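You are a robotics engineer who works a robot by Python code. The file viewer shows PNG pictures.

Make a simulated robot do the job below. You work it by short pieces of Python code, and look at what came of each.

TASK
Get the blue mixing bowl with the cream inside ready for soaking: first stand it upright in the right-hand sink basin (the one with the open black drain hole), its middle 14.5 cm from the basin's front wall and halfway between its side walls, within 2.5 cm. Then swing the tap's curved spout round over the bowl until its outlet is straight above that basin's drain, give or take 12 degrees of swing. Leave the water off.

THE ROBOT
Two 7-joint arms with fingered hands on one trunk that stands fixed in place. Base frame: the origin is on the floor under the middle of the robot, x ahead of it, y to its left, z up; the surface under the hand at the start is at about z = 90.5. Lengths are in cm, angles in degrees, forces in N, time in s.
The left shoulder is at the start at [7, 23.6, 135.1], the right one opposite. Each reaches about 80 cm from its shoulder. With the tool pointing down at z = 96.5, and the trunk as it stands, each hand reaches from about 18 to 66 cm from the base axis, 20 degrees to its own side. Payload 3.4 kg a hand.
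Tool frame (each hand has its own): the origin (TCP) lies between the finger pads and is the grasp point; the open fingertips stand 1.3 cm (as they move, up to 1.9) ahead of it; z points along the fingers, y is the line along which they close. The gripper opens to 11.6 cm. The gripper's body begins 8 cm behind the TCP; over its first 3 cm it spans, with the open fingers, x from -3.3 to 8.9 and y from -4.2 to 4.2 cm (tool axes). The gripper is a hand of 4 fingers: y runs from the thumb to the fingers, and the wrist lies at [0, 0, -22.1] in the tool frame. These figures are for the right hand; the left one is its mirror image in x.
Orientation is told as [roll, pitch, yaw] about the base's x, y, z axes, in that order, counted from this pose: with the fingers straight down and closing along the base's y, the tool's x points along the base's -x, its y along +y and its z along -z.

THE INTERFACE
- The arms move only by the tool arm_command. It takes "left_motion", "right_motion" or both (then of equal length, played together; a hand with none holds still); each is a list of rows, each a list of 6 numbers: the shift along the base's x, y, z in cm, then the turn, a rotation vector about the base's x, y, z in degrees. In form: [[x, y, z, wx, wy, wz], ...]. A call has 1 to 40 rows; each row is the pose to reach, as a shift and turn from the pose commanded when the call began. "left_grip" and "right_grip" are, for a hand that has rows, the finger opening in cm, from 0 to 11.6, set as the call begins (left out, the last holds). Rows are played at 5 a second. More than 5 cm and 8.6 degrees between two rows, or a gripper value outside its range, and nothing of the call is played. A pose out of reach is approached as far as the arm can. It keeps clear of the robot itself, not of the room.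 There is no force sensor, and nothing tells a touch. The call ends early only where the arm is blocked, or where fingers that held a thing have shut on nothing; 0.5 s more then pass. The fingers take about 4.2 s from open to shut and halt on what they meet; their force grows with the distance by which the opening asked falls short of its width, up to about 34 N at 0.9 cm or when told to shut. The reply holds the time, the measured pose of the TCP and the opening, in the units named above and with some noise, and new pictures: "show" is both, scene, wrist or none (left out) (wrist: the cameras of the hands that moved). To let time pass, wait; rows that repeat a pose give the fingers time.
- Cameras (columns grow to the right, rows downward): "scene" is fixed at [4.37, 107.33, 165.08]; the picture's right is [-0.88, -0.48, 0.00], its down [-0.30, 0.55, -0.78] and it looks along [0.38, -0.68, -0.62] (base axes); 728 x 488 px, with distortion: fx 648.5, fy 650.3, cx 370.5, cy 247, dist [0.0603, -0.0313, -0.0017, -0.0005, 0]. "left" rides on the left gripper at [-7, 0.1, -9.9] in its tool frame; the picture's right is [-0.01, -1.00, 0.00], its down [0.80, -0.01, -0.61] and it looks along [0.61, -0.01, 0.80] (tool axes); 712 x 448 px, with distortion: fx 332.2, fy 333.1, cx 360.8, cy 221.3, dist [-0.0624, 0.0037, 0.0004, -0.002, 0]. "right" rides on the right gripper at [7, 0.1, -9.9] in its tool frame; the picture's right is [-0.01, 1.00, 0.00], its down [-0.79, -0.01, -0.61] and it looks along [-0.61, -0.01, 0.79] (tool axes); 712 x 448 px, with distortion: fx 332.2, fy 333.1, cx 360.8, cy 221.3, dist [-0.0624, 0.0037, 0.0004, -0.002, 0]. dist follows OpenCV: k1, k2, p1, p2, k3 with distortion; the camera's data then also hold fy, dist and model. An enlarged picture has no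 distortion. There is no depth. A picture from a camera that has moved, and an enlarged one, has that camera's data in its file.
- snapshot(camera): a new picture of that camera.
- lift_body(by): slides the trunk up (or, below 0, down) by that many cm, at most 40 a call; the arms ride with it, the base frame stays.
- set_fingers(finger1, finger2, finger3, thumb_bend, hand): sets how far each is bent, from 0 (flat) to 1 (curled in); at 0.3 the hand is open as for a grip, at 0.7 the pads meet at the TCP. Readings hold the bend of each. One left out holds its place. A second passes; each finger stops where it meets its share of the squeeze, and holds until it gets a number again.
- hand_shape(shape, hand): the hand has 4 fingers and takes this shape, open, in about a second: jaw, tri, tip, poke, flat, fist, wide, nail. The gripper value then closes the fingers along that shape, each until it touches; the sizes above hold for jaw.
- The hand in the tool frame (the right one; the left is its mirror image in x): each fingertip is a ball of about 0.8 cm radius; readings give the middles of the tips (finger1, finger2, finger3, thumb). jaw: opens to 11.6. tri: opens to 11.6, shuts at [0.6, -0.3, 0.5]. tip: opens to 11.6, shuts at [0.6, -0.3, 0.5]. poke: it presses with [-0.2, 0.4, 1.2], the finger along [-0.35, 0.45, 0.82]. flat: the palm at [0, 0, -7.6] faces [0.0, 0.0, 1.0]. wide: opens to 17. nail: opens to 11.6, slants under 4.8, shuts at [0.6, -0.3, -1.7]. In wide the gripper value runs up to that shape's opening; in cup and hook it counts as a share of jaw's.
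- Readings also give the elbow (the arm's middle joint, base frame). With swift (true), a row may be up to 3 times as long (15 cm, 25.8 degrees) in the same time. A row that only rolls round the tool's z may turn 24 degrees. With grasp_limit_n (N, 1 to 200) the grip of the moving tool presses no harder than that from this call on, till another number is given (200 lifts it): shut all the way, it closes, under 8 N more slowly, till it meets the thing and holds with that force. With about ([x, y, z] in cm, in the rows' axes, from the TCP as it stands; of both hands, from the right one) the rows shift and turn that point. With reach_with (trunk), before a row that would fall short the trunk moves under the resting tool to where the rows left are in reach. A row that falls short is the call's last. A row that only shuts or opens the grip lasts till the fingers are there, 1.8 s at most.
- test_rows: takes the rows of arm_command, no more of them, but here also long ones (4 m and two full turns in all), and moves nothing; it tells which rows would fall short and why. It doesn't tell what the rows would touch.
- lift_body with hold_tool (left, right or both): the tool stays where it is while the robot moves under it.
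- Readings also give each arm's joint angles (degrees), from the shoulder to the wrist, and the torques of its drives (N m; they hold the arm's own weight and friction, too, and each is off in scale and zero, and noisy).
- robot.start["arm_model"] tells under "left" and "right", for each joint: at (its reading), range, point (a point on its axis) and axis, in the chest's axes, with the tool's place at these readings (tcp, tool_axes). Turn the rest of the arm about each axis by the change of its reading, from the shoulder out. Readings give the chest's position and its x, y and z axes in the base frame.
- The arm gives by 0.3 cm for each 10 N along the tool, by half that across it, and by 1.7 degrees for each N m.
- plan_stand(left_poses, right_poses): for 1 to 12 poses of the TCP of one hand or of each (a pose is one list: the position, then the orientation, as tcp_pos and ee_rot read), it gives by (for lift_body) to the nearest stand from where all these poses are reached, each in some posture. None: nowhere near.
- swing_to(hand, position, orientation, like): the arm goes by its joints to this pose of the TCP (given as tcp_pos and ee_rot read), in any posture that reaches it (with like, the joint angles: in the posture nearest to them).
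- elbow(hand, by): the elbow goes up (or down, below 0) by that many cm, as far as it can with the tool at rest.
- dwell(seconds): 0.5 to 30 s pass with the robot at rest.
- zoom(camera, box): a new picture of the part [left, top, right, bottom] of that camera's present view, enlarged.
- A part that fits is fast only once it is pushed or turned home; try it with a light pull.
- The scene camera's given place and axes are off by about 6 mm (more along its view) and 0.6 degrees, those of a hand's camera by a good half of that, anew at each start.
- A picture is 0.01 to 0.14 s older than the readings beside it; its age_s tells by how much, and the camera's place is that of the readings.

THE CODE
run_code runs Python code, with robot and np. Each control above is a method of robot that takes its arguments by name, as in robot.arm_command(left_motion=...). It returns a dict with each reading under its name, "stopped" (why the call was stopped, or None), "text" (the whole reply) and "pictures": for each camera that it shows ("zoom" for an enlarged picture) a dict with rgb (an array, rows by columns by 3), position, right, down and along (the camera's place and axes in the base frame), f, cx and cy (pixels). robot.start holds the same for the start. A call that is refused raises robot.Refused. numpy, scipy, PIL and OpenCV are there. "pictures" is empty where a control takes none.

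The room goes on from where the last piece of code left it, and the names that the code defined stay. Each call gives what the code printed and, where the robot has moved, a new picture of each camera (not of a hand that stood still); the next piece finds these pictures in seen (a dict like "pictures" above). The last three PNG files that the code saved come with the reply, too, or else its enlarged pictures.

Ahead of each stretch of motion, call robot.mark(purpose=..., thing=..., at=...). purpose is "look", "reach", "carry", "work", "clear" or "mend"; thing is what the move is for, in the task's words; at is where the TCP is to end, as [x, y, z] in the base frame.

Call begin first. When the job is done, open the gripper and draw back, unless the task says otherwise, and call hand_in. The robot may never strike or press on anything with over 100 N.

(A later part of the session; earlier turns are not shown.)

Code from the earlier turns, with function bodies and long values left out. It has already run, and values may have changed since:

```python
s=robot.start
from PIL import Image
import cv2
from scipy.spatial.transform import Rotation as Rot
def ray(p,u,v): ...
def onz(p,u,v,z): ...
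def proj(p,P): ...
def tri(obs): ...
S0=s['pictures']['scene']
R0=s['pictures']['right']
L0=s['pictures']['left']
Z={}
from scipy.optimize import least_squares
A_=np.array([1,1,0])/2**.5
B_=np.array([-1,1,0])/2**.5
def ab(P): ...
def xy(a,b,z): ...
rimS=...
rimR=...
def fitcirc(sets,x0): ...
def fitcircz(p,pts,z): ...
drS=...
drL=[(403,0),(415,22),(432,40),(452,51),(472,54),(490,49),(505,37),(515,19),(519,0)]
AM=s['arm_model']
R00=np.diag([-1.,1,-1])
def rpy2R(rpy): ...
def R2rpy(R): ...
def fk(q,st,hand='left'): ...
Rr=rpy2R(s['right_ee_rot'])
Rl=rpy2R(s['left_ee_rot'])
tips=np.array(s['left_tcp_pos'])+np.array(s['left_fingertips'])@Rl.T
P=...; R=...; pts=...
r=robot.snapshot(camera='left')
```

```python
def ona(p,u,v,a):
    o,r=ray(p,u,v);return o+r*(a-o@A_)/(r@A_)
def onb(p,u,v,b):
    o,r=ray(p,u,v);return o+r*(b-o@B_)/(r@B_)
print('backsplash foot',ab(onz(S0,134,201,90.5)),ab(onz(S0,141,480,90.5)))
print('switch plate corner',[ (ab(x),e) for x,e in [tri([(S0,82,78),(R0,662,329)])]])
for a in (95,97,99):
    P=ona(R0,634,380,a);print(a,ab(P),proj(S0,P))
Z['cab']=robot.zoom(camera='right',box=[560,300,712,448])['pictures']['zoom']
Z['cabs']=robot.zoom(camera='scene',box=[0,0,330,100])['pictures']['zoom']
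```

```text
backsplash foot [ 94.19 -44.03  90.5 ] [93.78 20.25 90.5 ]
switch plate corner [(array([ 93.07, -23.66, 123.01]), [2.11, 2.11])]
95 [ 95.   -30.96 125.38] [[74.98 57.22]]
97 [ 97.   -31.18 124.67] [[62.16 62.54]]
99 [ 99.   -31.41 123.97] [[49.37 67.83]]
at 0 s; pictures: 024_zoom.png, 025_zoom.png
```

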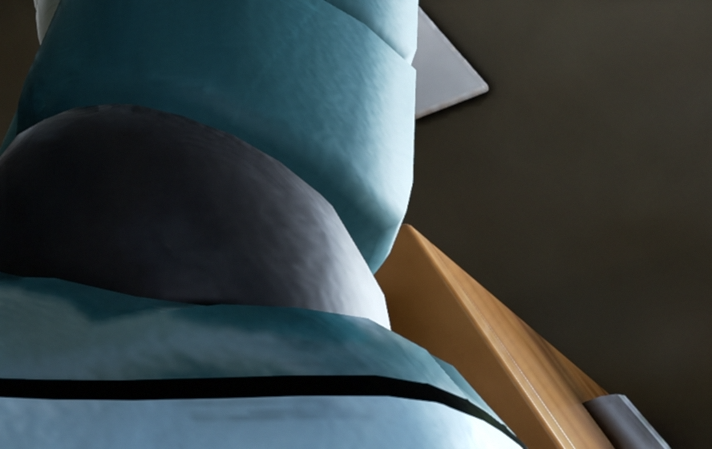

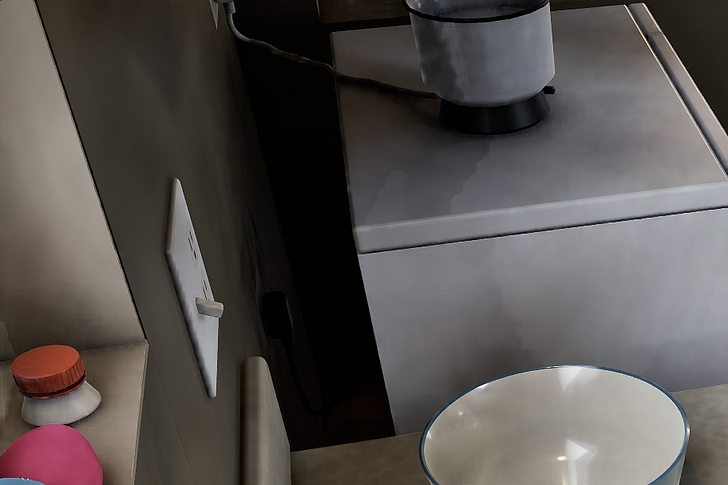

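```python
print('cab corner',ab(ona(Z['cab'],408,224,64)),'grey',ab(onb(Z['cab'],585,403,-27.6)),ab(onb(Z['cab'],608,394,-27.6)))
def FK(q,st=s,dz=0):
    P,R,pts=fk(q,s,'left');C=np.array(s['chest axes']).T;o=np.array([0,0,dz+0.45])
    return C@(P+o),C@R,(pts+o)@C.T
rng=np.array(AM['left']['range'])
def IK(P,R,q0,dz=0,w=0.002):
    def f(q):
        p,r,_=FK(q,dz=dz)
        return np.r_[p-P,Rot.from_matrix(r@R.T).as_rotvec()*30,w*(q-q0)]
    r=least_squares(f,np.clip(q0,rng[:,0]+1,rng[:,1]-1),bounds=(rng[:,0],rng[:,1]))
    return r.x,np.linalg.norm(r.fun[:6])
def graspR(d,lean,sg):
    u=np.array([np.cos(np.radians(d)),np.sin(np.radians(d)),0]);l=np.radians(lean)
    z=-(u*np.sin(l)+np.array([0,0,np.cos(l)]));y=sg*(u*np.cos(l)-np.array([0,0,np.sin(l)]))
    return np.stack([np.cross(y,z),y,z],1),u
np.set_printoptions(precision=1,suppress=True,linewidth=200)
rs=np.random.RandomState(0)
for sg in (1,-1):
    R,u=graspR(170,15,sg);G=np.array([67.7,33.5,97.5])+9.7*u-R[:,2]*10
    print('sg',sg,G,R2rpy(R));out=[]
    for k in range(25):
        q,e=IK(G,R,rs.uniform(rng[:,0],rng[:,1]))
        if e<0.1: out.append(q)
    for q in sorted(out,key=lambda q:q[1]): print(q,FK(q)[2][3])
# finger joints in the tool frame
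Rl=rpy2R(s['left_ee_rot']);T=np.array(s['left_tcp_pos'])
for u,v in [(543,420),(582,245),(555,183),(547,160),(145,425),(105,240),(146,180),(152,158)]:
    o,r=ray(L0,u,v);o=Rl.T@(o-T);r=Rl.T@r;print(o+r*(-1.9-o[0])/r[0])
```

```text
cab corner [ 64.   -27.46 136.24] grey [ 78.58 -27.6  138.2 ] [ 90.52 -27.6  135.5 ]
sg 1 [ 55.6  35.6 107.2] [-15.   0.  80.]
[ 75.3 -21.9  85.1  83.2 118.8  84.7 -71.8] [ 32.8  11.4 129.5]
[ 83.9 -21.8  96.6  83.2 110.3  78.1 -74.8] [ 33.5  11.3 132.9]
[ 87.3 -21.3 101.2  83.2 -73.  -75.3 104.2] [ 33.7  11.5 134.2]
[ 67.3 -20.6  74.4  83.2 127.1  90.5 -68. ] [ 32.   12.1 126.5]
[ 65.8 -20.1  72.3  83.2 -51.3 -91.5 112.8] [ 31.8  12.3 125.9]
[ 63.6 -19.4  69.3  83.2 -48.7 -93.1 114.1] [ 31.5  12.6 125.1]
[ 42.5  -3.9  37.6  83.2 164.  105.7 -45.9] [ 27.4  19.3 117.6]
[ 30.8  36.8  -5.9  83.2  42.  -96.8 172. ] [ 20.9  35.5 119.4]
[  47.    59.8  -45.    83.2 -109.9   77.8    4.7] [ 19.9  41.7 128. ]
[  93.3   65.  -109.3   83.2  -86.6   58.4    7.8] [ 21.2  42.4 137. ]
[ 80.3  66.  -91.8  83.2 -92.7  63.3   7.8] [ 20.7  42.6 134.8]
[  80.1   66.   -91.6   83.4   87.   -63.4 -172. ] [ 20.7  42.6 134.7]
[-61.3 125.5  31.5  83.2 -65.3  44.    3.1] [ 23.4  39.9 143.1]
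[-54.  137.6  12.4  83.2 138.  -34.4 172. ] [ 25.5  36.3 146.8]
[-52.5 147.    1.7  83.2 -19.7  29.9 -21.8] [ 27.2  33.1 148.5]
[-52.5 147.    1.7  83.2 -19.7  30.  -21.9] [ 27.2  33.1 148.5]
sg -1 [ 55.6  35.6 107.2] [  15.    0. -100.]
[ 80.3 -22.   91.8  83.3 113.9  80.9 106.3] [ 33.2  11.3 131.4]
[ 88.2 -21.1 102.3  83.2 -73.9 -74.6 -76. ] [ 33.7  11.6 134.6]
[ 42.5  -3.9  37.6  83.3 164.  105.7 134.1] [ 27.4  19.3 117.6]
[116.9  -1.8 145.1  83.3  65.1  43.8 106.7] [ 32.7  19.1 146.6]
[117.9  -0.3 147.   83.3  62.4  42.4 107.7] [ 32.5  19.7 147. ]
[117.9  -0.3 147.   83.2  62.4  42.4 107.7] [ 32.5  19.8 147. ]
[117.9  -0.3 147.   83.2  62.4  42.4 107.8] [ 32.5  19.8 147. ]
[  35.5    8.1   23.4   83.2    3.3 -107.1  -32.9] [ 24.9  24.5 116.1]
[  30.6   27.     4.4   83.2   29.7 -102.1  -15.4] [ 22.   32.  117.3]
[  30.6   27.6    3.8   83.2   30.5 -101.8  -14.9] [ 21.9  32.3 117.4]
[ 34.7  48.9 -21.5  83.2  56.2 -88.3  -0.6] [ 20.1  39.2 123.1]
[ 117.9   55.2 -147.    83.2  113.4  -44.6    3.6] [ 23.3  40.1 142.9]
[ 56.   63.2 -58.7  83.3  75.8 -73.    6.3] [ 20.   42.3 130.3]
[  93.8   65.  -109.9   83.4  -86.6   58.2 -172. ] [ 21.2  42.4 137.1]
[  83.3   66.   -95.9   83.3  -91.5   62.2 -172. ] [ 20.8  42.6 135.3]
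[ 76.2  66.  -86.4  83.2  85.4 -64.9   7.7] [ 20.6  42.7 134.1]
[  75.5   66.   -85.4   83.5  -95.1   65.1 -172. ] [ 20.5  42.7 133.9]
[  78.1   66.1  -88.9   83.4  -93.9   64.1 -172. ] [ 20.6  42.7 134.4]
[-55.  134.7  16.3  83.2 131.8 -36.3  -4.6] [ 25.   37.3 146.1]
[-52.5 146.3   2.4  83.2 -21.5  30.2 159.3] [ 27.1  33.4 148.4]
[-52.5 147.    1.7  83.2 160.4 -29.9 -21.9] [ 27.2  33.1 148.5]
[-1.9 -2.8 -8.1]
[-1.9 -5.5 -4.1]
[-1.9 -6.2 -1.2]
[-1.9 -6.7  0.4]
[-1.9  3.1 -8.2]
[-1.9  6.2 -4.1]
[-1.9  6.6 -1.2]
[-1.9  7.2  0.3]
at 0 s; pictures: none, as the robot has not moved
```

```python
import matplotlib;matplotlib.use('Agg')
```

```text
Traceback (most recent call last):
  File "code11", line 2, in <module>
    import matplotlib;matplotlib.use('Agg')
    ^^^^^^^^^^^^^^^^^
ModuleNotFoundError: No module named 'matplotlib'
at 0 s; pictures: none, as the robot has not moved
```

```python
sil=np.array([(138,243),(150,268),(165,296),(180,324),(197,350),(220,374),(250,394),(290,409),(340,416),(390,414),(440,401),(485,380),(520,352),(545,322),(558,290),(568,248),(576,208),(581,178),(572,145),(545,113),(500,89),(440,73),(380,69),(310,76),(250,93),(200,116),(160,146),(137,181),(131,215)],np.float32)
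c,_=fitcircz(Z['bowl'],rimS,100.4);print(c)
th=np.linspace(0,2*np.pi,180)
for z in np.arange(100,90,-1.):
    for r_ in np.arange(11,2,-0.05):
        uv=proj(Z['bowl'],np.c_[c[0]+r_*np.cos(th),c[1]+r_*np.sin(th),np.full(180,z)])
        if min(cv2.pointPolygonTest(sil,(float(a),float(b)),True) for a,b in uv)>-2.5: print(z,round(r_,2));break
np.set_printoptions(precision=1)
R,u=graspR(170,15,1);G=np.array([67.7,33.5,97.5])+9.7*u
qp,e=IK(G-R[:,2]*12,R,np.array([50,62,-50,85,-108,77,5.]));print('pre',G-R[:,2]*12,qp,e)
q0=np.array(s['left_joint angles'])
for t in np.linspace(0,1,9):
    p,r_,pts=FK(q0+(qp-q0)*t);print(p,ab(p),R2rpy(r_),'wrist',pts[5],ab(pts[5]))
qg,e=IK(G,R,qp);print('grasp',qg,e)
R2,u2=graspR(135,15,1);G2=xy(57.2,15,81.7)+9.7*u2
for dz in(0,-8):
    q2,e=IK(G2,R2,qg,dz);print('place',dz,G2,q2,e,FK(q2,dz=dz)[2][3])
```

```text
[68.5 33.5 10.6]
100.0 10.5
99.0 10.3
98.0 10.1
97.0 9.85
96.0 9.6
95.0 9.3
94.0 8.9
93.0 8.15
92.0 6.95
91.0 5.75
pre [ 55.1  35.7 109.1] [  50.9   63.   -48.8   85.6 -106.6   78.2    6.1] 2.6013892915487636e-05
[ 25.7  30.3 140.2] [ 39.6   3.3 140.2] [ 1.8 -1.2 -0.9] wrist [ 25.2  29.6 162.3] [ 38.8   3.1 162.3]
[ 30.3  31.9 138.4] [ 44.    1.2 138.4] [-5.2 -4.2 11.5] wrist [ 28.3  33.5 160.4] [ 43.7   3.7 160.4]
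[ 34.8  33.5 135.9] [ 48.3  -0.9 135.9] [-11.1  -4.3  24. ] wrist [ 31.6  36.8 157.5] [ 48.3   3.7 157.5]
[ 39.2  35.  132.6] [ 52.4  -3.  132.6] [-15.3  -2.5  35.9] wrist [ 35.   39.2 153.9] [ 52.4   3.  153.9]
[ 43.2  36.1 128.6] [ 56.1  -5.1 128.6] [-17.4  -0.1  47. ] wrist [ 38.4  40.6 149.7] [ 55.8   1.6 149.7]
[ 46.9  36.7 124. ] [ 59.1  -7.2 124. ] [-17.7   1.9  57. ] wrist [ 41.6  41.  145.1] [ 58.4  -0.4 145.1]
[ 50.1  36.9 119. ] [ 61.5  -9.3 119. ] [-16.9   2.8  66. ] wrist [ 44.6  40.4 140.2] [ 60.2  -3.  140.2]
[ 52.8  36.5 114. ] [ 63.2 -11.5 114. ] [-15.7   2.1  73.8] wrist [ 47.3  39.  135.3] [ 61.   -5.9 135.3]
[ 55.1  35.7 109.1] [ 64.2 -13.7 109.1] [-15.  -0.  80.] wrist [ 49.5  36.7 130.5] [ 60.9  -9.  130.5]
grasp [  47.5   49.4  -53.7   65.8 -112.3   65.4   -0.6] 0.0005662265234624282
place 0 [23.  57.9 81.7] [ -17.    56.7   -4.9   43.2  -77.    55.  -105. ] 0.0024396559595458323 [  5.4  42.  121.8]
place -8 [23.  57.9 81.7] [  20.5   90.8  -86.8   67.6  -20.6   37.9 -114.2] 0.005090238448546662 [  8.2  46.5 127.1]
at 0 s; pictures: none, as the robot has not moved
```

```python
np.set_printoptions(precision=2)
def show(r):
    for k in ('stopped','clock','left_tcp_pos','left_ee_rot','left_width','left_bend','left_fingertips','left_joint angles','left_joint torques','left_elbow','right_tcp_pos','chest position','chest axes'):
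        print(k,r.get(k))
robot.mark(purpose='reach',thing='blue mixing bowl',at=[58.1,35.2,97.5])
cur=robot.swing_to(hand='left',position=[55.1,35.7,109.1],orientation=[-15,0,80],like=[float(x) for x in qp])
show(cur)
```

```text
stopped None
clock 2.3
left_tcp_pos [55.18, 35.61, 109.46]
left_ee_rot [-15.2, -0.2, 80.0]
left_width 11.58
left_bend [0.3, 0.3, 0.3, 0.3]
left_fingertips [[-1.96, 6.59, 0.5], [1.84, 6.58, 0.55], [1.89, -6.53, 0.57], [-1.85, -6.6, 0.55]]
left_joint angles [50.5, 63.6, -48.3, 86.7, -106.7, 78.2, 6.5]
left_joint torques [9.43, 5.38, 6.57, 1.73, -0.12, -0.29, -0.01]
left_elbow [19.04, 47.16, 127.61]
right_tcp_pos [43.21, 2.85, 139.29]
chest position [0.37, -4.92, 135.5]
chest axes [[1.0, 0.0, -0.0027], [0.0001, 0.9993, 0.0363], [0.0027, -0.0363, 0.9993]]
at 2 s; pictures: scene, left
```

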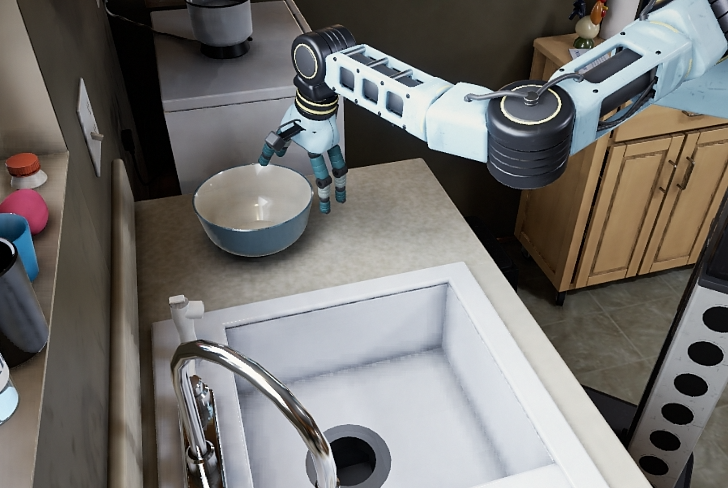

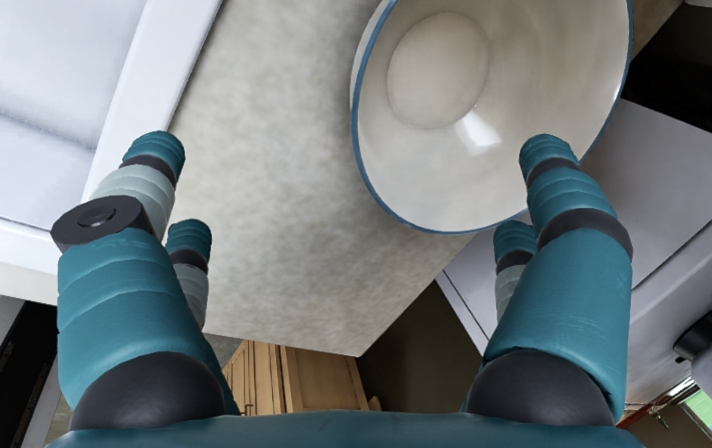

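```python
L1=seen['left'];S1=seen['scene'];st1=cur
im=L1['rgb'].astype(float)
from scipy.ndimage import map_coordinates
pts=[]
cc=np.array([492,75.])
for t in np.radians(np.r_[np.arange(-25,30,5),np.arange(82,215,5)]):
    d=np.array([np.cos(t),np.sin(t)]);rr=np.arange(100,175,0.25);P=cc+rr[:,None]*d
    ok=(P[:,1]>1);P=P[ok]
    if len(P)<20: continue
    b=map_coordinates(im[...,2]-im[...,0],[P[:,1],P[:,0]],order=1)
    if b.max()>25:
        w=np.clip(b-0.6*b.max(),0,None);pts.append((P*w[:,None]).sum(0)/w.sum())
rimL=pts
for z in (99.5,100,100.5,101): print(z,fitcircz(L1,rimL,z),fitcircz(Z['bowl'],rimS,z)[0],fitcircz(Z['r_bowl'],rimR,z)[0])
print(fitcirc([(L1,rimL),(Z['r_bowl'],rimR)],[68,33,100,10]))
print('counter corner',tri([(L1,358,357),(R0,299.5,93)]),ab(onz(L1,358,357,90.3)),ab(onz(R0,299.5,93,90.3)),ab(onz(S0,421.5,158.5,90.3)))
o=L1['rgb'].copy()
for p in rimL: cv2.circle(o,(int(round(p[0])),int(round(p[1]))),2,(255,0,0),-1)
Image.fromarray(o).save('o.png')
Z['hand']=robot.zoom(camera='scene',box=[200,70,400,230])['pictures']['zoom']
Image.fromarray(Z['hand']['rgb']).save('h.png')
```

```text
99.5 (array([68.11, 32.35, 10.99]), np.float64(0.4450259272139135)) [69.36 32.43 10.71] [67.86 33.92 10.64]
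100 (array([67.74, 32.62, 10.72]), np.float64(0.4337308529191436)) [68.86 33.   10.63] [67.54 33.61 10.53]
100.5 (array([67.38, 32.88, 10.44]), np.float64(0.4224357786243739)) [68.37 33.57 10.54] [67.22 33.3  10.42]
101 (array([67.01, 33.15, 10.16]), np.float64(0.4111407043296046)) [67.87 34.14 10.46] [66.9  32.99 10.32]
(array([ 67.11,  33.07, 100.83,  10.28]), np.float64(0.3630030706560105))
counter corner (array([52.84, -7.93, 90.7 ]), [0.08, 0.08]) [ 31.24 -43.36  90.3 ] [ 31.83 -43.18  90.3 ] [ 33.15 -43.89  90.3 ]
at 2 s; pictures: o.png, h.png
```

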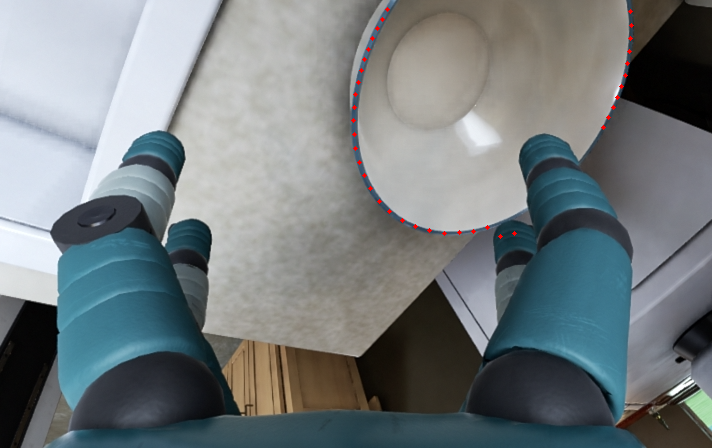

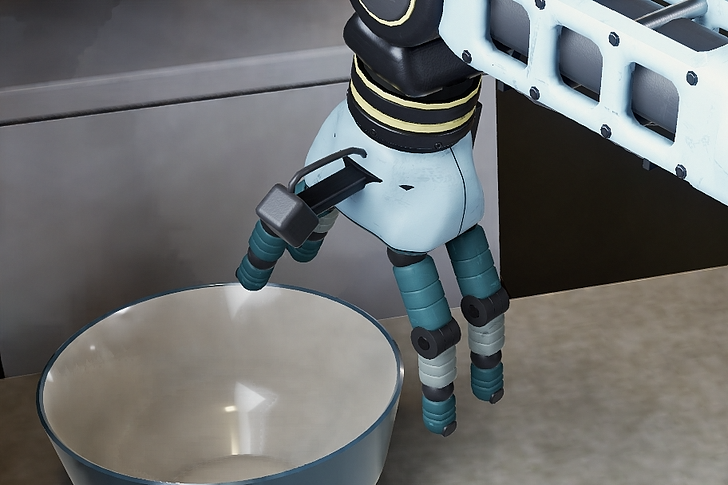

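```python
rimL=[p for p in rimL if not(495<p[0]<520 and p[1]>228)]
cb,e=fitcircz(L1,rimL,100.5);print(cb,e)
def pose(r): return np.array(r['left_tcp_pos']),rpy2R(r['left_ee_rot'])
def torows(poses,r):
    P0,R0_=pose(r)
    return [[float(x) for x in (*(P-P0),*Rot.from_matrix(R@R0_.T).as_rotvec(degrees=True))] for P,R in poses]
def line(P0,Ra,P1,Rb,n,ease=True):
    w=Rot.from_matrix(Rb@Ra.T).as_rotvec();out=[]
    for i in range(1,n+1):
        t=i/n
        if ease: t=0.5-0.5*np.cos(np.pi*t)
        out.append((P0+(P1-P0)*t,Rot.from_rotvec(w*t).as_matrix()@Ra))
    return out
Rg,u=graspR(170,17,1);Cb=np.array([cb[0],cb[1],100.5]);G=np.array([cb[0],cb[1],96.6])+9.25*u
rows=torows(line(*pose(cur),G,Rg,9),cur)
t=robot.test_rows(left_motion=rows);print(G,t['text'])
if 'fall short' not in t['text']:
    robot.mark(purpose='reach',thing='blue mixing bowl',at=[float(x) for x in G])
    cur=robot.arm_command(left_motion=rows,left_grip=4.0);show(cur)
```

```text
[67.33 33.21 10.35] 0.017666920263799166
[58.22 34.81 96.6 ] every row is in reach
left fingertips at the last pose, as now bent (base frame): [[52.4, 37.8, 93.8], [51.7, 34.1, 93.9], [64.2, 31.9, 97.7], [64.8, 35.7, 97.7]]
stopped None
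clock 5.4
left_tcp_pos [58.11, 34.7, 96.32]
left_ee_rot [-16.7, -0.2, 80.3]
left_width 3.89
left_bend [0.56, 0.56, 0.56, 0.56]
left_fingertips [[-1.96, 2.78, 0.49], [1.95, 2.79, 0.48], [1.9, -2.76, 0.53], [-1.85, -2.8, 0.41]]
left_joint angles [45.0, 49.9, -53.4, 67.2, -113.2, 61.9, 0.7]
left_joint torques [10.4, 5.28, 5.3, 2.36, -0.12, -0.32, 0.0]
left_elbow [22.04, 42.83, 122.71]
right_tcp_pos [43.24, 2.82, 139.29]
chest position [0.41, -4.95, 135.5]
chest axes [[1.0, 0.0001, -0.0029], [0.0, 0.9993, 0.0365], [0.003, -0.0365, 0.9993]]
at 5 s; pictures: scene, left
```

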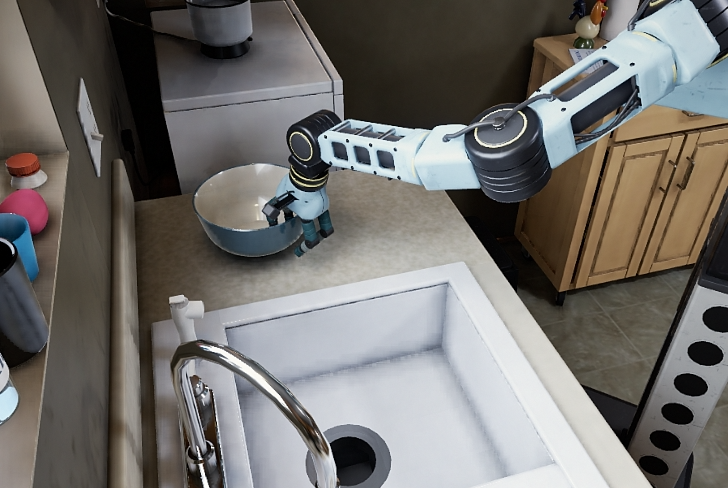

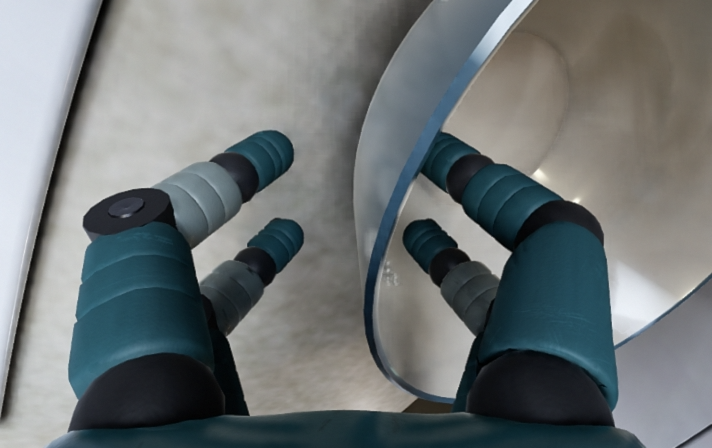

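```python
cur=robot.arm_command(left_motion=[[0,0,0,0,0,0]],left_grip=0.0);show(cur)
```

```text
stopped None
clock 8.4
left_tcp_pos [58.12, 34.84, 96.22]
left_ee_rot [-16.8, 0.0, 80.3]
left_width 0.96
left_bend [0.73, 0.73, 0.68, 0.65]
left_fingertips [[-1.88, 0.17, 0.19], [1.84, 0.23, 0.22], [1.92, -1.05, 0.46], [-1.78, -1.11, 0.24]]
left_joint angles [44.9, 49.9, -53.3, 67.2, -113.1, 61.8, 0.5]
left_joint torques [11.44, 7.31, 6.26, 2.08, -0.12, -0.14, -0.01]
left_elbow [21.76, 43.13, 122.33]
right_tcp_pos [43.3, 2.85, 139.33]
chest position [0.43, -4.98, 135.5]
chest axes [[1.0, 0.0001, -0.0036], [0.0, 0.9993, 0.0365], [0.0036, -0.0365, 0.9993]]
at 8 s; pictures: scene, left
```

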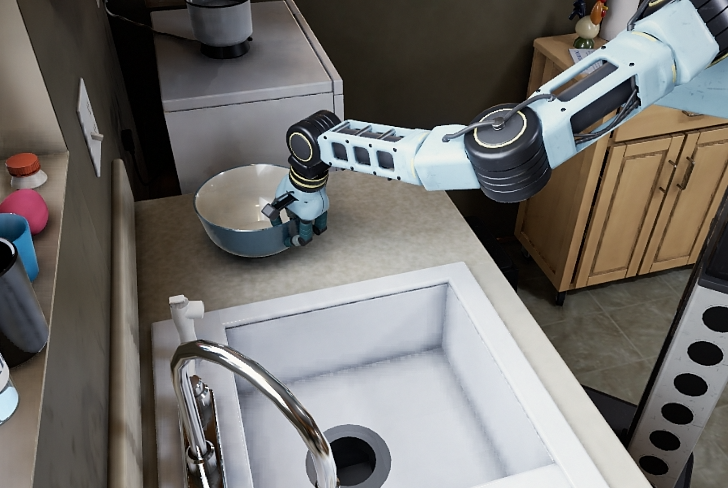

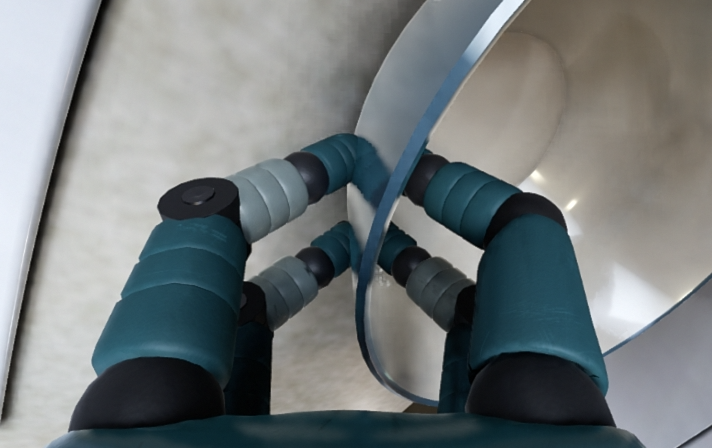

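```python
L2=seen['left'];st2=cur
robot.mark(purpose='carry',thing='blue mixing bowl',at=[23.3,57.6,80.5])
P0,Ra=pose(cur)
rows=torows(line(P0,Ra,P0+np.array([0,0.5,10]),Ra,9),cur)
cur=robot.arm_command(left_motion=rows);show(cur)
```

```text
stopped None
clock 10.9
left_tcp_pos [58.15, 35.44, 106.4]
left_ee_rot [-16.5, 0.1, 80.3]
left_width 0.96
left_bend [0.74, 0.74, 0.67, 0.65]
left_fingertips [[-1.88, 0.19, 0.06], [1.95, 0.1, 0.1], [1.86, -1.17, 0.36], [-1.84, -1.22, 0.3]]
left_joint angles [51.3, 57.0, -49.9, 77.6, -109.7, 74.3, 3.5]
left_joint torques [13.97, 6.47, 8.97, 3.07, 0.0, -1.09, -0.01]
left_elbow [21.25, 45.28, 126.01]
right_tcp_pos [43.24, 2.92, 139.18]
chest position [0.47, -4.86, 135.58]
chest axes [[1.0, 0.0001, -0.0039], [0.0, 0.9994, 0.036], [0.0039, -0.036, 0.9993]]
at 11 s; pictures: scene, left
```

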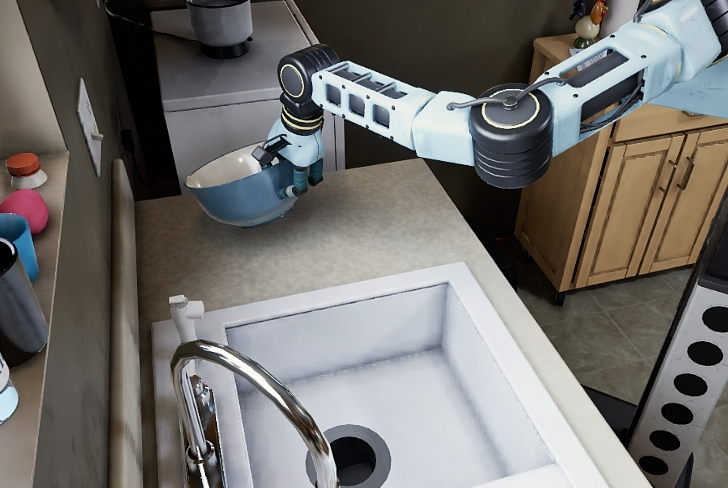

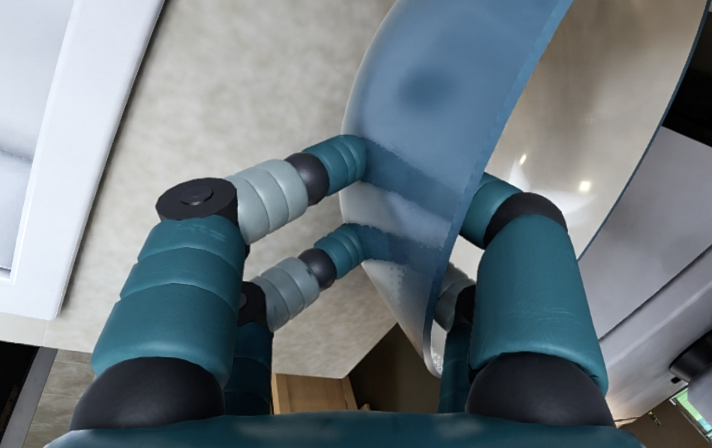

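```python
L3=seen['left'];S3=seen['scene'];st3=cur
def fit3(sets,x0,r_=10.35):
    def nrm(x): n=np.array([x[3],x[4],1]);return n/np.linalg.norm(n)
    th=np.linspace(0,2*np.pi,4000)
    def circ(x):
        n=nrm(x);e1=np.cross(n,[1,0,0]);e1/=np.linalg.norm(e1);e2=np.cross(n,e1)
        return x[:3]+r_*(np.outer(np.cos(th),e1)+np.outer(np.sin(th),e2))
    def f(x):
        out=[];n=nrm(x)
        for p,pts in sets:
            for u,v in pts:
                o,r=ray(p,u,v);t=((x[:3]-o)@n)/(r@n);Q=o+r*t-x[:3];d=np.linalg.norm(Q)
                tg=np.cross(n,Q/d);m=np.cross(tg,r);m/=np.linalg.norm(m)
                out.append((d-r_)*abs(m@Q/d)/t*300)
        return out
    r=least_squares(f,x0);return r.x[:3],nrm(r.x),np.std(r.fun)
pts=[(563,5),(537,50),(505,107),(478,165),(455,222),(438,275),(428,325),(428,360),(706,15),(690,62),(665,120),(640,168),(612,212),(585,250)]
C3,n3,e=fit3([(L3,pts)],[68.5,33.5,107,0.4,-0.07]);P0,Ra=pose(cur)
print(C3,n3,np.degrees(np.arccos(n3[2])),e,'tool',Ra.T@(C3-P0),Ra.T@n3)
pts2=[(515,3),(480,42),(440,100),(410,160),(380,220),(364,280),(362,320),(378,368),(410,395),(705,279),(660,315),(612,348)]
C2,n2,e=fit3([(L2,pts2)],[67.3,33.2,100.5,0,0]);P2,R2=pose(st2)
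print(C2,n2,np.degrees(np.arccos(n2[2])),e,'tool',R2.T@(C2-P2),R2.T@n2)
Z['held']=robot.zoom(camera='scene',box=[170,110,350,250])['pictures']['zoom']
print('sink outer FR',ab(onz(L3,52,319,91.3)), ab(onz(Z['fr'],336,47,91.3)))
print('right wall top',ab(onz(L1,142,3,91)),ab(onz(L1,97,148,91)),'front wall',ab(onz(L1,2,217,90.5)),ab(onz(L1,50,231,90.5)),'corner',ab(onz(L3,11,271,90.8)))
print('floor/front',[ab(onz(L1,u,v,z)) for z in (74,75) for u,v in [(2,117),(92,149)]])
```

```text
[ 68.25  33.51 107.33] [ 0.36 -0.05  0.93] 21.421176158074687 0.5619205561740651 tool [  0.21 -10.12   2.03] [-0.01 -0.61 -0.79]
[ 67.25  33.22 100.48] [0. 0. 1.] 0.31090998973611134 0.9174949269487497 tool [  0.06 -10.11  -1.39] [-0.   -0.29 -0.96]
sink outer FR [36.98 -6.2  91.3 ] [38.62 -7.21 91.3 ]
right wall top [63.21 -2.38 91.  ] [51.61 -2.56 91.  ] front wall [41.5   2.79 90.5 ] [41.44 -0.81 90.5 ] corner [41.55 -2.48 90.8 ]
floor/front [array([40.85, 10.41, 74.  ]), array([41.11,  0.98, 74.  ]), array([41.46, 10.01, 75.  ]), array([41.72,  0.79, 75.  ])]
at 11 s; pictures: 036_zoom.png
```

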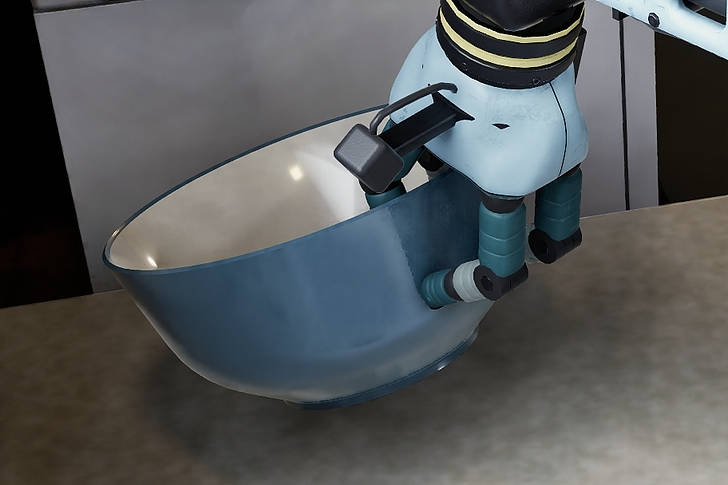

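```python
from math import comb
def bez(ctrl,Ra,Rb,n,rot_end=1.0,rot_start=0.0):
    ctrl=np.array(ctrl);k=len(ctrl)-1;ts=np.linspace(0,1,400)
    Pp=sum(comb(k,i)*((1-ts)**(k-i)*ts**i)[:,None]*ctrl[i] for i in range(k+1))
    L=np.r_[0,np.cumsum(np.linalg.norm(np.diff(Pp,axis=0),axis=1))];L/=L[-1]
    w=Rot.from_matrix(Rb@Ra.T).as_rotvec();out=[]
    for i in range(1,n+1):
        t=0.5-0.5*np.cos(np.pi*i/n)
        P=np.array([np.interp(t,L,Pp[:,j]) for j in range(3)])
        tr=np.clip((t-rot_start)/(rot_end-rot_start),0,1)
        out.append((P,Rot.from_rotvec(w*tr).as_matrix()@Ra))
    return out
Rp,up=graspR(135,17,1)
P0,Ra=pose(cur)
Pend=xy(56.3,21.4,94)
path=bez([P0,xy(59,-3,107),xy(56.3,21.4,109),xy(56.3,21.4,104),Pend],Ra,Rp,24,0.9)
rest=line(Pend,Rp,xy(56.3,21.4,85.4),Rp,4,False)+line(xy(56.3,21.4,85.4),Rp,xy(56.3,24.6,80),Rp,4,False)
t=robot.test_rows(left_motion=torows(path+rest,cur));print(t['text'])
for P,R in path[::2]: print(ab(P))
if 'fall short' not in t['text']:
    robot.mark(purpose='carry',thing='blue mixing bowl',at=[float(x) for x in xy(56.3,24.55,80.5)])
    cur=robot.arm_command(left_motion=torows(path,cur));show(cur)
```

```text
every row is in reach
left fingertips at the last pose, as now bent (base frame): [[23.6, 58.6, 79.7], [21.0, 55.9, 79.7], [21.9, 54.9, 79.8], [24.6, 57.5, 79.9]]
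[ 66.08 -15.88 106.41]
[ 65.35 -14.46 106.48]
[ 64.1  -11.65 106.62]
[ 62.59  -7.56 106.82]
[ 61.03  -2.46 107.01]
[ 59.56   3.32 107.04]
[ 58.27   9.34 106.71]
[ 57.23  15.08 105.59]
[ 56.54  19.54 102.85]
[56.33 21.17 98.87]
[56.3  21.39 95.8 ]
[56.3 21.4 94.2]
stopped None
clock 16.4
left_tcp_pos [24.73, 55.17, 93.92]
left_ee_rot [-16.5, -0.5, 45.0]
left_width 0.95
left_bend [0.73, 0.74, 0.68, 0.65]
left_fingertips [[-1.92, 0.14, 0.19], [1.95, 0.1, 0.1], [1.86, -1.17, 0.36], [-1.84, -1.22, 0.3]]
left_joint angles [52.3, 100.3, -108.0, 81.0, -38.0, 38.1, -99.8]
left_joint torques [3.03, 8.98, 5.21, -1.83, 0.69, 0.11, 0.01]
left_elbow [4.37, 51.22, 135.99]
right_tcp_pos [43.05, 2.96, 139.29]
chest position [0.26, -4.67, 135.62]
chest axes [[1.0, 0.0001, -0.0022], [0.0, 0.9994, 0.0351], [0.0022, -0.0351, 0.9994]]
at 16 s; pictures: scene, left
```

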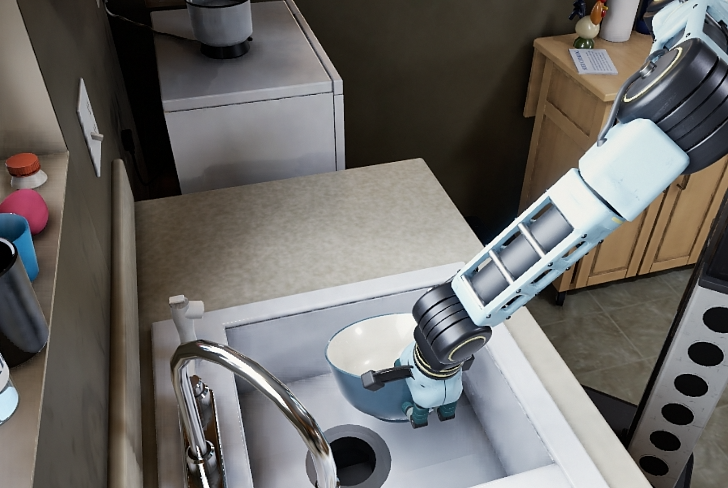

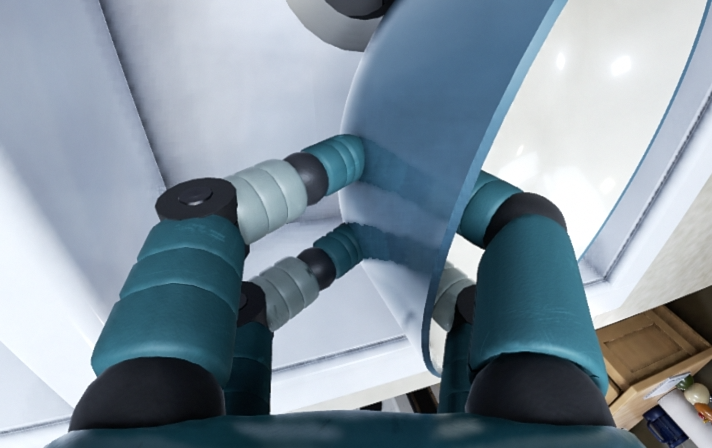

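```python
L4=seen['left'];S4=seen['scene'];st4=cur
pts=[(558,5),(533,50),(502,107),(476,165),(453,222),(436,275),(426,325),(427,360),(706,15),(690,62),(665,120),(640,168),(612,212),(585,250)]
C4,n4,e=fit3([(L4,pts)],[*xy(56.3,11,95),0.3,-0.3]);P0,Ra=pose(cur)
print(ab(C4),ab(n4),np.degrees(np.arccos(n4[2])),e,'tcp',ab(P0))
for z in (73.5,74,74.5,75,75.5):
    print(z,'divider foot',ab(onz(L4,101,3,z)),ab(onz(L4,164,180,z)),'start view',ab(onz(Z['l_sink'],254,8,z)),ab(onz(Z['l_sink'],528,243,z)))
print('front wall top',ab(onz(L4,275,370,90.5)),ab(onz(L4,405,335,90.5)),'FR',ab(onz(L4,606,280,90.5)),'right',ab(onz(L4,709,99,90.5)))
X,e=tri([(L4,606,280),(L3,11,271)]);print(ab(X),e)
X,e=tri([(L4,606,280),(Z['fr'],277,132)]);print(ab(X),e)
dr4=[(287,1),(300,21),(318,37),(340,48),(362,52)]
for z in (74,74.5,75,75.5):
    c2,e2=fitcircz(Z['l_sink'],drL,z);c1,_=fitcircz(Z['dr'],drS,z)
    print(z,[round(np.linalg.norm(onz(L4,u,v,z)[:2]-c2[:2])-c2[2],2) for u,v in dr4],[round(np.linalg.norm(onz(L4,u,v,z)[:2]-c1[:2])-c1[2],2) for u,v in dr4])
Z['l4']=robot.zoom(camera='left',box=[200,180,460,400])['pictures']['zoom']
```

```text
[56.63 11.26 94.89] [ 0.   -0.37  0.93] 21.529870612258737 0.4419440633129893 tcp [56.5  21.52 93.92]
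73.5 divider foot [62.53 33.95 73.5 ] [48.49 34.03 73.5 ] start view [81.11 34.46 73.5 ] [43.32 34.63 73.5 ]
74 divider foot [62.55 33.79 74.  ] [48.74 33.87 74.  ] start view [80.87 34.22 74.  ] [43.32 34.39 74.  ]
74.5 divider foot [62.56 33.63 74.5 ] [48.99 33.71 74.5 ] start view [80.63 33.99 74.5 ] [43.33 34.15 74.5 ]
75 divider foot [62.58 33.47 75.  ] [49.24 33.54 75.  ] start view [80.39 33.75 75.  ] [43.34 33.92 75.  ]
75.5 divider foot [62.59 33.31 75.5 ] [49.49 33.38 75.5 ] start view [80.15 33.51 75.5 ] [43.34 33.68 75.5 ]
front wall top [41.63 26.43 90.5 ] [41.81 16.77 90.5 ] FR [41.43 -3.61 90.5 ] right [58.2  -3.13 90.5 ]
[42.11 -2.61 91.08] [0.16, 0.16]
[43.06 -2.14 91.47] [0.4, 0.4]
74 [np.float64(-0.29), np.float64(-0.03), np.float64(0.19), np.float64(0.45), np.float64(0.73)] [np.float64(0.8), np.float64(0.85), np.float64(0.78), np.float64(0.68), np.float64(0.58)]
74.5 [np.float64(-0.19), np.float64(0.0), np.float64(0.15), np.float64(0.33), np.float64(0.53)] [np.float64(0.63), np.float64(0.71), np.float64(0.69), np.float64(0.64), np.float64(0.59)]
75 [np.float64(-0.08), np.float64(0.05), np.float64(0.12), np.float64(0.21), np.float64(0.34)] [np.float64(0.45), np.float64(0.57), np.float64(0.6), np.float64(0.6), np.float64(0.6)]
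75.5 [np.float64(0.03), np.float64(0.1), np.float64(0.1), np.float64(0.11), np.float64(0.16)] [np.float64(0.28), np.float64(0.44), np.float64(0.51), np.float64(0.56), np.float64(0.61)]
at 16 s; pictures: 040_zoom.png
```

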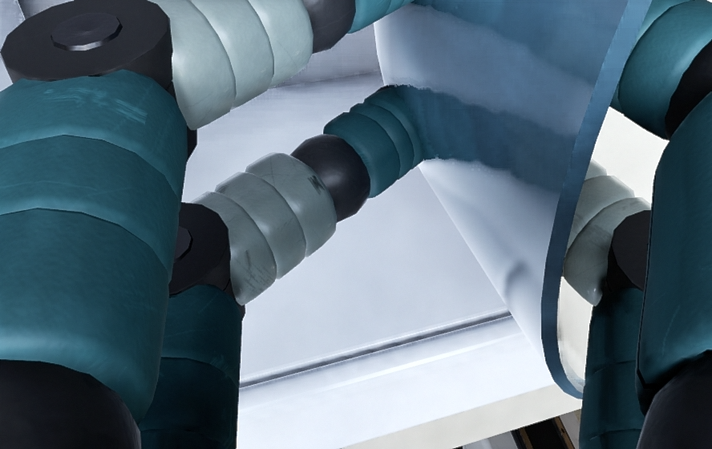

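```python
zf=75.2;bt=15.35;at_=56.5
P0,Ra=pose(cur)
def tcp_tilt(th):
    th=np.radians(th);return xy(at_,bt-5.4+14.65*np.cos(th)-5.75*np.sin(th),zf+14.65*np.sin(th)+5.75*np.cos(th))
Pc=tcp_tilt(21.5)
path=[(P0+(Pc-P0)*t,Ra) for t in (0.06,0.2,0.38,0.56,0.72,0.84,0.93,1.0)]+[(tcp_tilt(th),Ra) for th in (19,16,13,10,7,4.5,2.3,0.8,0)]
cur=robot.arm_command(left_motion=torows(path,cur));show(cur);print(ab(cur['left_tcp_pos']))
```

```text
stopped None
clock 21.0
left_tcp_pos [22.46, 57.07, 80.76]
left_ee_rot [-16.4, -0.2, 44.8]
left_width 1.02
left_bend [0.73, 0.73, 0.69, 0.65]
left_fingertips [[-1.88, 0.22, 0.31], [1.92, 0.31, 0.32], [1.82, -1.07, 0.31], [-1.72, -0.96, 0.14]]
left_joint angles [29.9, 69.4, -113.3, 42.7, 8.8, 41.4, -133.3]
left_joint torques [3.47, 12.66, 1.52, -4.3, 0.47, 0.16, 0.09]
left_elbow [11.86, 48.22, 123.93]
right_tcp_pos [43.15, 2.89, 139.36]
chest position [0.3, -4.78, 135.68]
chest axes [[1.0, 0.0001, -0.0019], [0.0, 0.9994, 0.0355], [0.0019, -0.0355, 0.9994]]
[56.24 24.47 80.76]
at 21 s; pictures: scene, left
```

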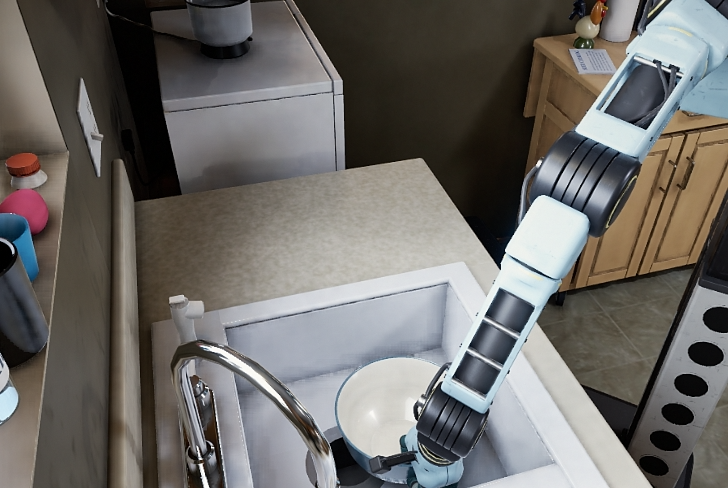

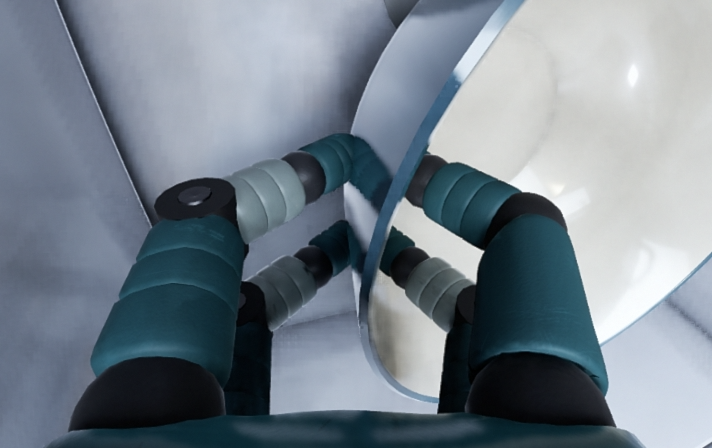

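```python
L5=seen['left'];S5=seen['scene'];st5=cur
def refine(p,pts,w=8):
    im=p['rgb'].astype(float);out=[]
    for (u,v,du,dv) in pts:
        rr=np.arange(-w,w,0.25);P=np.array([u,v])+rr[:,None]*np.array([du,dv])
        b=map_coordinates((im[...,2]-im[...,0])/(im.sum(2)+30),[P[:,1],P[:,0]],order=1)
        ww=np.clip(b-(0.7*b.max()+0.3*b.min()),0,None);out.append((P*ww[:,None]).sum(0)/ww.sum())
    return out
pts=[(511,3),(477,47),(440,102),(410,162),(382,220),(366,280),(364,320),(380,368),(412,395),(708,256),(660,301),(605,343)]
C5,n5,e=fit3([(L5,pts)],[*xy(56.3,15,85),0,0])
print(ab(C5),ab(n5),np.degrees(np.arccos(n5[2])),e)
# spout centre line in its vertical plane
ring=np.array([25.,78.64,107.52])
cl=[(186,398),(168,330),(150,262),(141,212),(146,178),(178,163),(230,171),(290,201),(350,247),(410,310),(455,370),(478,430),(486,478)]
for bp in (22.5,23.5,24.5):
    piv=onb(Z['tap'],188,398,bp);d=ring-piv;d[2]=0;Lr=np.linalg.norm(d);d/=Lr;nn=np.cross(d,[0,0,1])
    print('pivot',ab(piv),piv,'reach',Lr,'dir',np.degrees(np.arctan2(d[1],d[0])))
    out=[]
    for u,v in cl:
        o,r=ray(Z['tap'],u,v);Q=o+r*((piv-o)@nn)/(r@nn);out.append(((Q-piv)@d,Q[2]))
    print(np.array(out).T)
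```

```text
[56.23 15.03 84.71] [ 0.01 -0.05  1.  ] 2.688051177525527 0.7872763449486293
pivot [85.82 22.5  96.47] [44.77 76.59 96.47] reach 19.879307453610448 dir 174.0911214071745
[[ -0.18  -0.09  -0.01   0.38   1.49   4.11   7.5   10.87  13.92  16.77  18.85  19.8   20.03]
 [ 96.32 102.13 107.43 111.26 114.25 116.86 118.49 118.87 118.18 116.39 114.19 110.93 107.68]]
pivot [85.68 23.5  97.83] [43.97 77.2  97.83] reach 19.024725312586554 dir 175.67269658042062
[[ -0.17  -0.09  -0.01   0.36   1.4    3.87   7.08  10.3   13.24  16.    18.02  18.95  19.18]
 [ 97.7  103.39 108.58 112.31 115.19 117.62 119.07 119.29 118.46 116.55 114.24 110.94 107.67]]
pivot [85.55 24.5  99.2 ] [43.17 77.82 99.2 ] reach 18.18599497698561 dir 177.40157628234223
[[ -0.16  -0.08  -0.01   0.33   1.31   3.64   6.68   9.76  12.58  15.25  17.2   18.11  18.33]
 [ 99.07 104.64 109.72 113.36 116.13 118.39 119.66 119.72 118.76 116.71 114.3  110.94 107.66]]
at 21 s; pictures: none, as the robot has not moved
```

```python
piv=np.array([43.97,77.2,0]);phi0=175.7;RA=9.5;ZC=110.
def spout_grip(phi,alpha=15,off=40,piv=piv,RA=RA,ZC=ZC):
    d=np.array([np.cos(np.radians(phi)),np.sin(np.radians(phi)),0]);k=np.array([0,0,1.]);al=np.radians(alpha)
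    nrm=d*np.cos(al)+k*np.sin(al);tg=-d*np.sin(al)+k*np.cos(al)
    P=piv+d*RA+k*ZC+RA*nrm
    x=-tg;z=Rot.from_rotvec(tg*np.radians(off)).apply(-nrm)
    return P,np.stack([x,np.cross(z,x),z],1)
Ps,Rs=spout_grip(phi0);Ppre=Ps-Rs[:,2]*8
P0,Ra=pose(cur);P1=P0+np.array([0,0,-0.6])+0.2*B_
a0,b0,z0=ab(P1)
upp=[(xy(a0,b0+db,z0+dz),Ra) for db,dz in [(0.05,0.5),(0.2,1.8),(0.35,3.8),(0.4,6.2),(0.3,8.8),(0.2,11.5)]]
ctrl=np.array([upp[-1][0],xy(a0,b0+0.2,103),Ppre-Rs[:,2]*9,Ppre]);ts=np.linspace(0,1,400)
Pp=sum(comb(3,i)*((1-ts)**(3-i)*ts**i)[:,None]*ctrl[i] for i in range(4))
L=np.r_[0,np.cumsum(np.linalg.norm(np.diff(Pp,axis=0),axis=1))];print('len',L[-1]);L/=L[-1]
w=Rot.from_matrix(Rs@Ra.T).as_rotvec();print('turn',np.degrees(np.linalg.norm(w)))
n=19;sw=[]
for i in range(1,n+1):
    t=np.sin(np.pi/2*i/n);tr=0.5-0.5*np.cos(np.pi*i/n)
    sw.append((np.array([np.interp(t,L,Pp[:,j]) for j in range(3)]),Rot.from_rotvec(w*tr).as_matrix()@Ra))
path=upp+sw
for P,R in path[::2]: print(ab(P),'wrist',ab(P-22.1*R[:,2]))
later=[spout_grip(phi0+k) for k in range(0,80,8)]
t=robot.test_rows(left_motion=torows([(P1,Ra)]+path+later,cur));print(t['text'])
if 'fall short' not in t['text']:
    cur=robot.arm_command(left_motion=torows(line(P0,Ra,P1,Ra,2),cur))
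    robot.mark(purpose='clear',thing='blue mixing bowl',at=[float(x) for x in upp[-1][0]])
    cur=robot.arm_command(left_motion=[[0,0,0,0,0,0]],left_grip=4.5);show(cur)
    if cur['left_width']>3.8 and not cur['stopped']:
        robot.mark(purpose='reach',thing="tap's curved spout",at=[float(x) for x in Ps])
        cur=robot.arm_command(left_motion=torows(path,cur));show(cur)
```

```text
len 31.750013493248602
turn 81.6650597178309
[56.24 24.72 80.66] wrist [ 56.18  30.96 101.86]
[56.24 25.02 83.96] wrist [ 56.18  31.26 105.16]
[56.24 24.97 88.96] wrist [ 56.18  31.21 110.16]
[56.25 25.12 94.27] wrist [ 56.    31.33 115.48]
[56.42 26.73 99.17] wrist [ 54.6   32.65 120.38]
[ 56.84  29.13 103.48] wrist [ 52.06  34.54 124.37]
[ 57.55  31.81 107.16] wrist [ 48.88  36.56 126.93]
[ 58.62  34.42 110.18] wrist [ 45.8   38.53 127.72]
[ 60.12  36.68 112.46] wrist [ 43.67  40.27 126.77]
[ 62.08  38.24 113.82] wrist [ 43.01  41.52 124.5 ]
[ 64.04  38.83 114.21] wrist [ 43.46  41.98 121.62]
[ 65.32  38.84 114.12] wrist [ 44.06  41.97 119.29]
[ 65.74  38.79 114.04] wrist [ 44.31  41.92 118.43]
left hand would fall short: row 33, 34, 35, 36 (row 33: joint 2, 5, 7 at its end (1 is at the shoulder); short by 2.3 cm and 7.0 degrees; another posture of the arm reaches the last pose; with reach_with the robot looks for a place from which the rows are in reach)
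left fingertips at the last pose, as now bent (base frame): [[36.7, 60.6, 114.4], [36.4, 59.7, 110.7], [37.6, 60.0, 110.5], [38.0, 60.7, 114.1]]
at 21 s; pictures: scene
```

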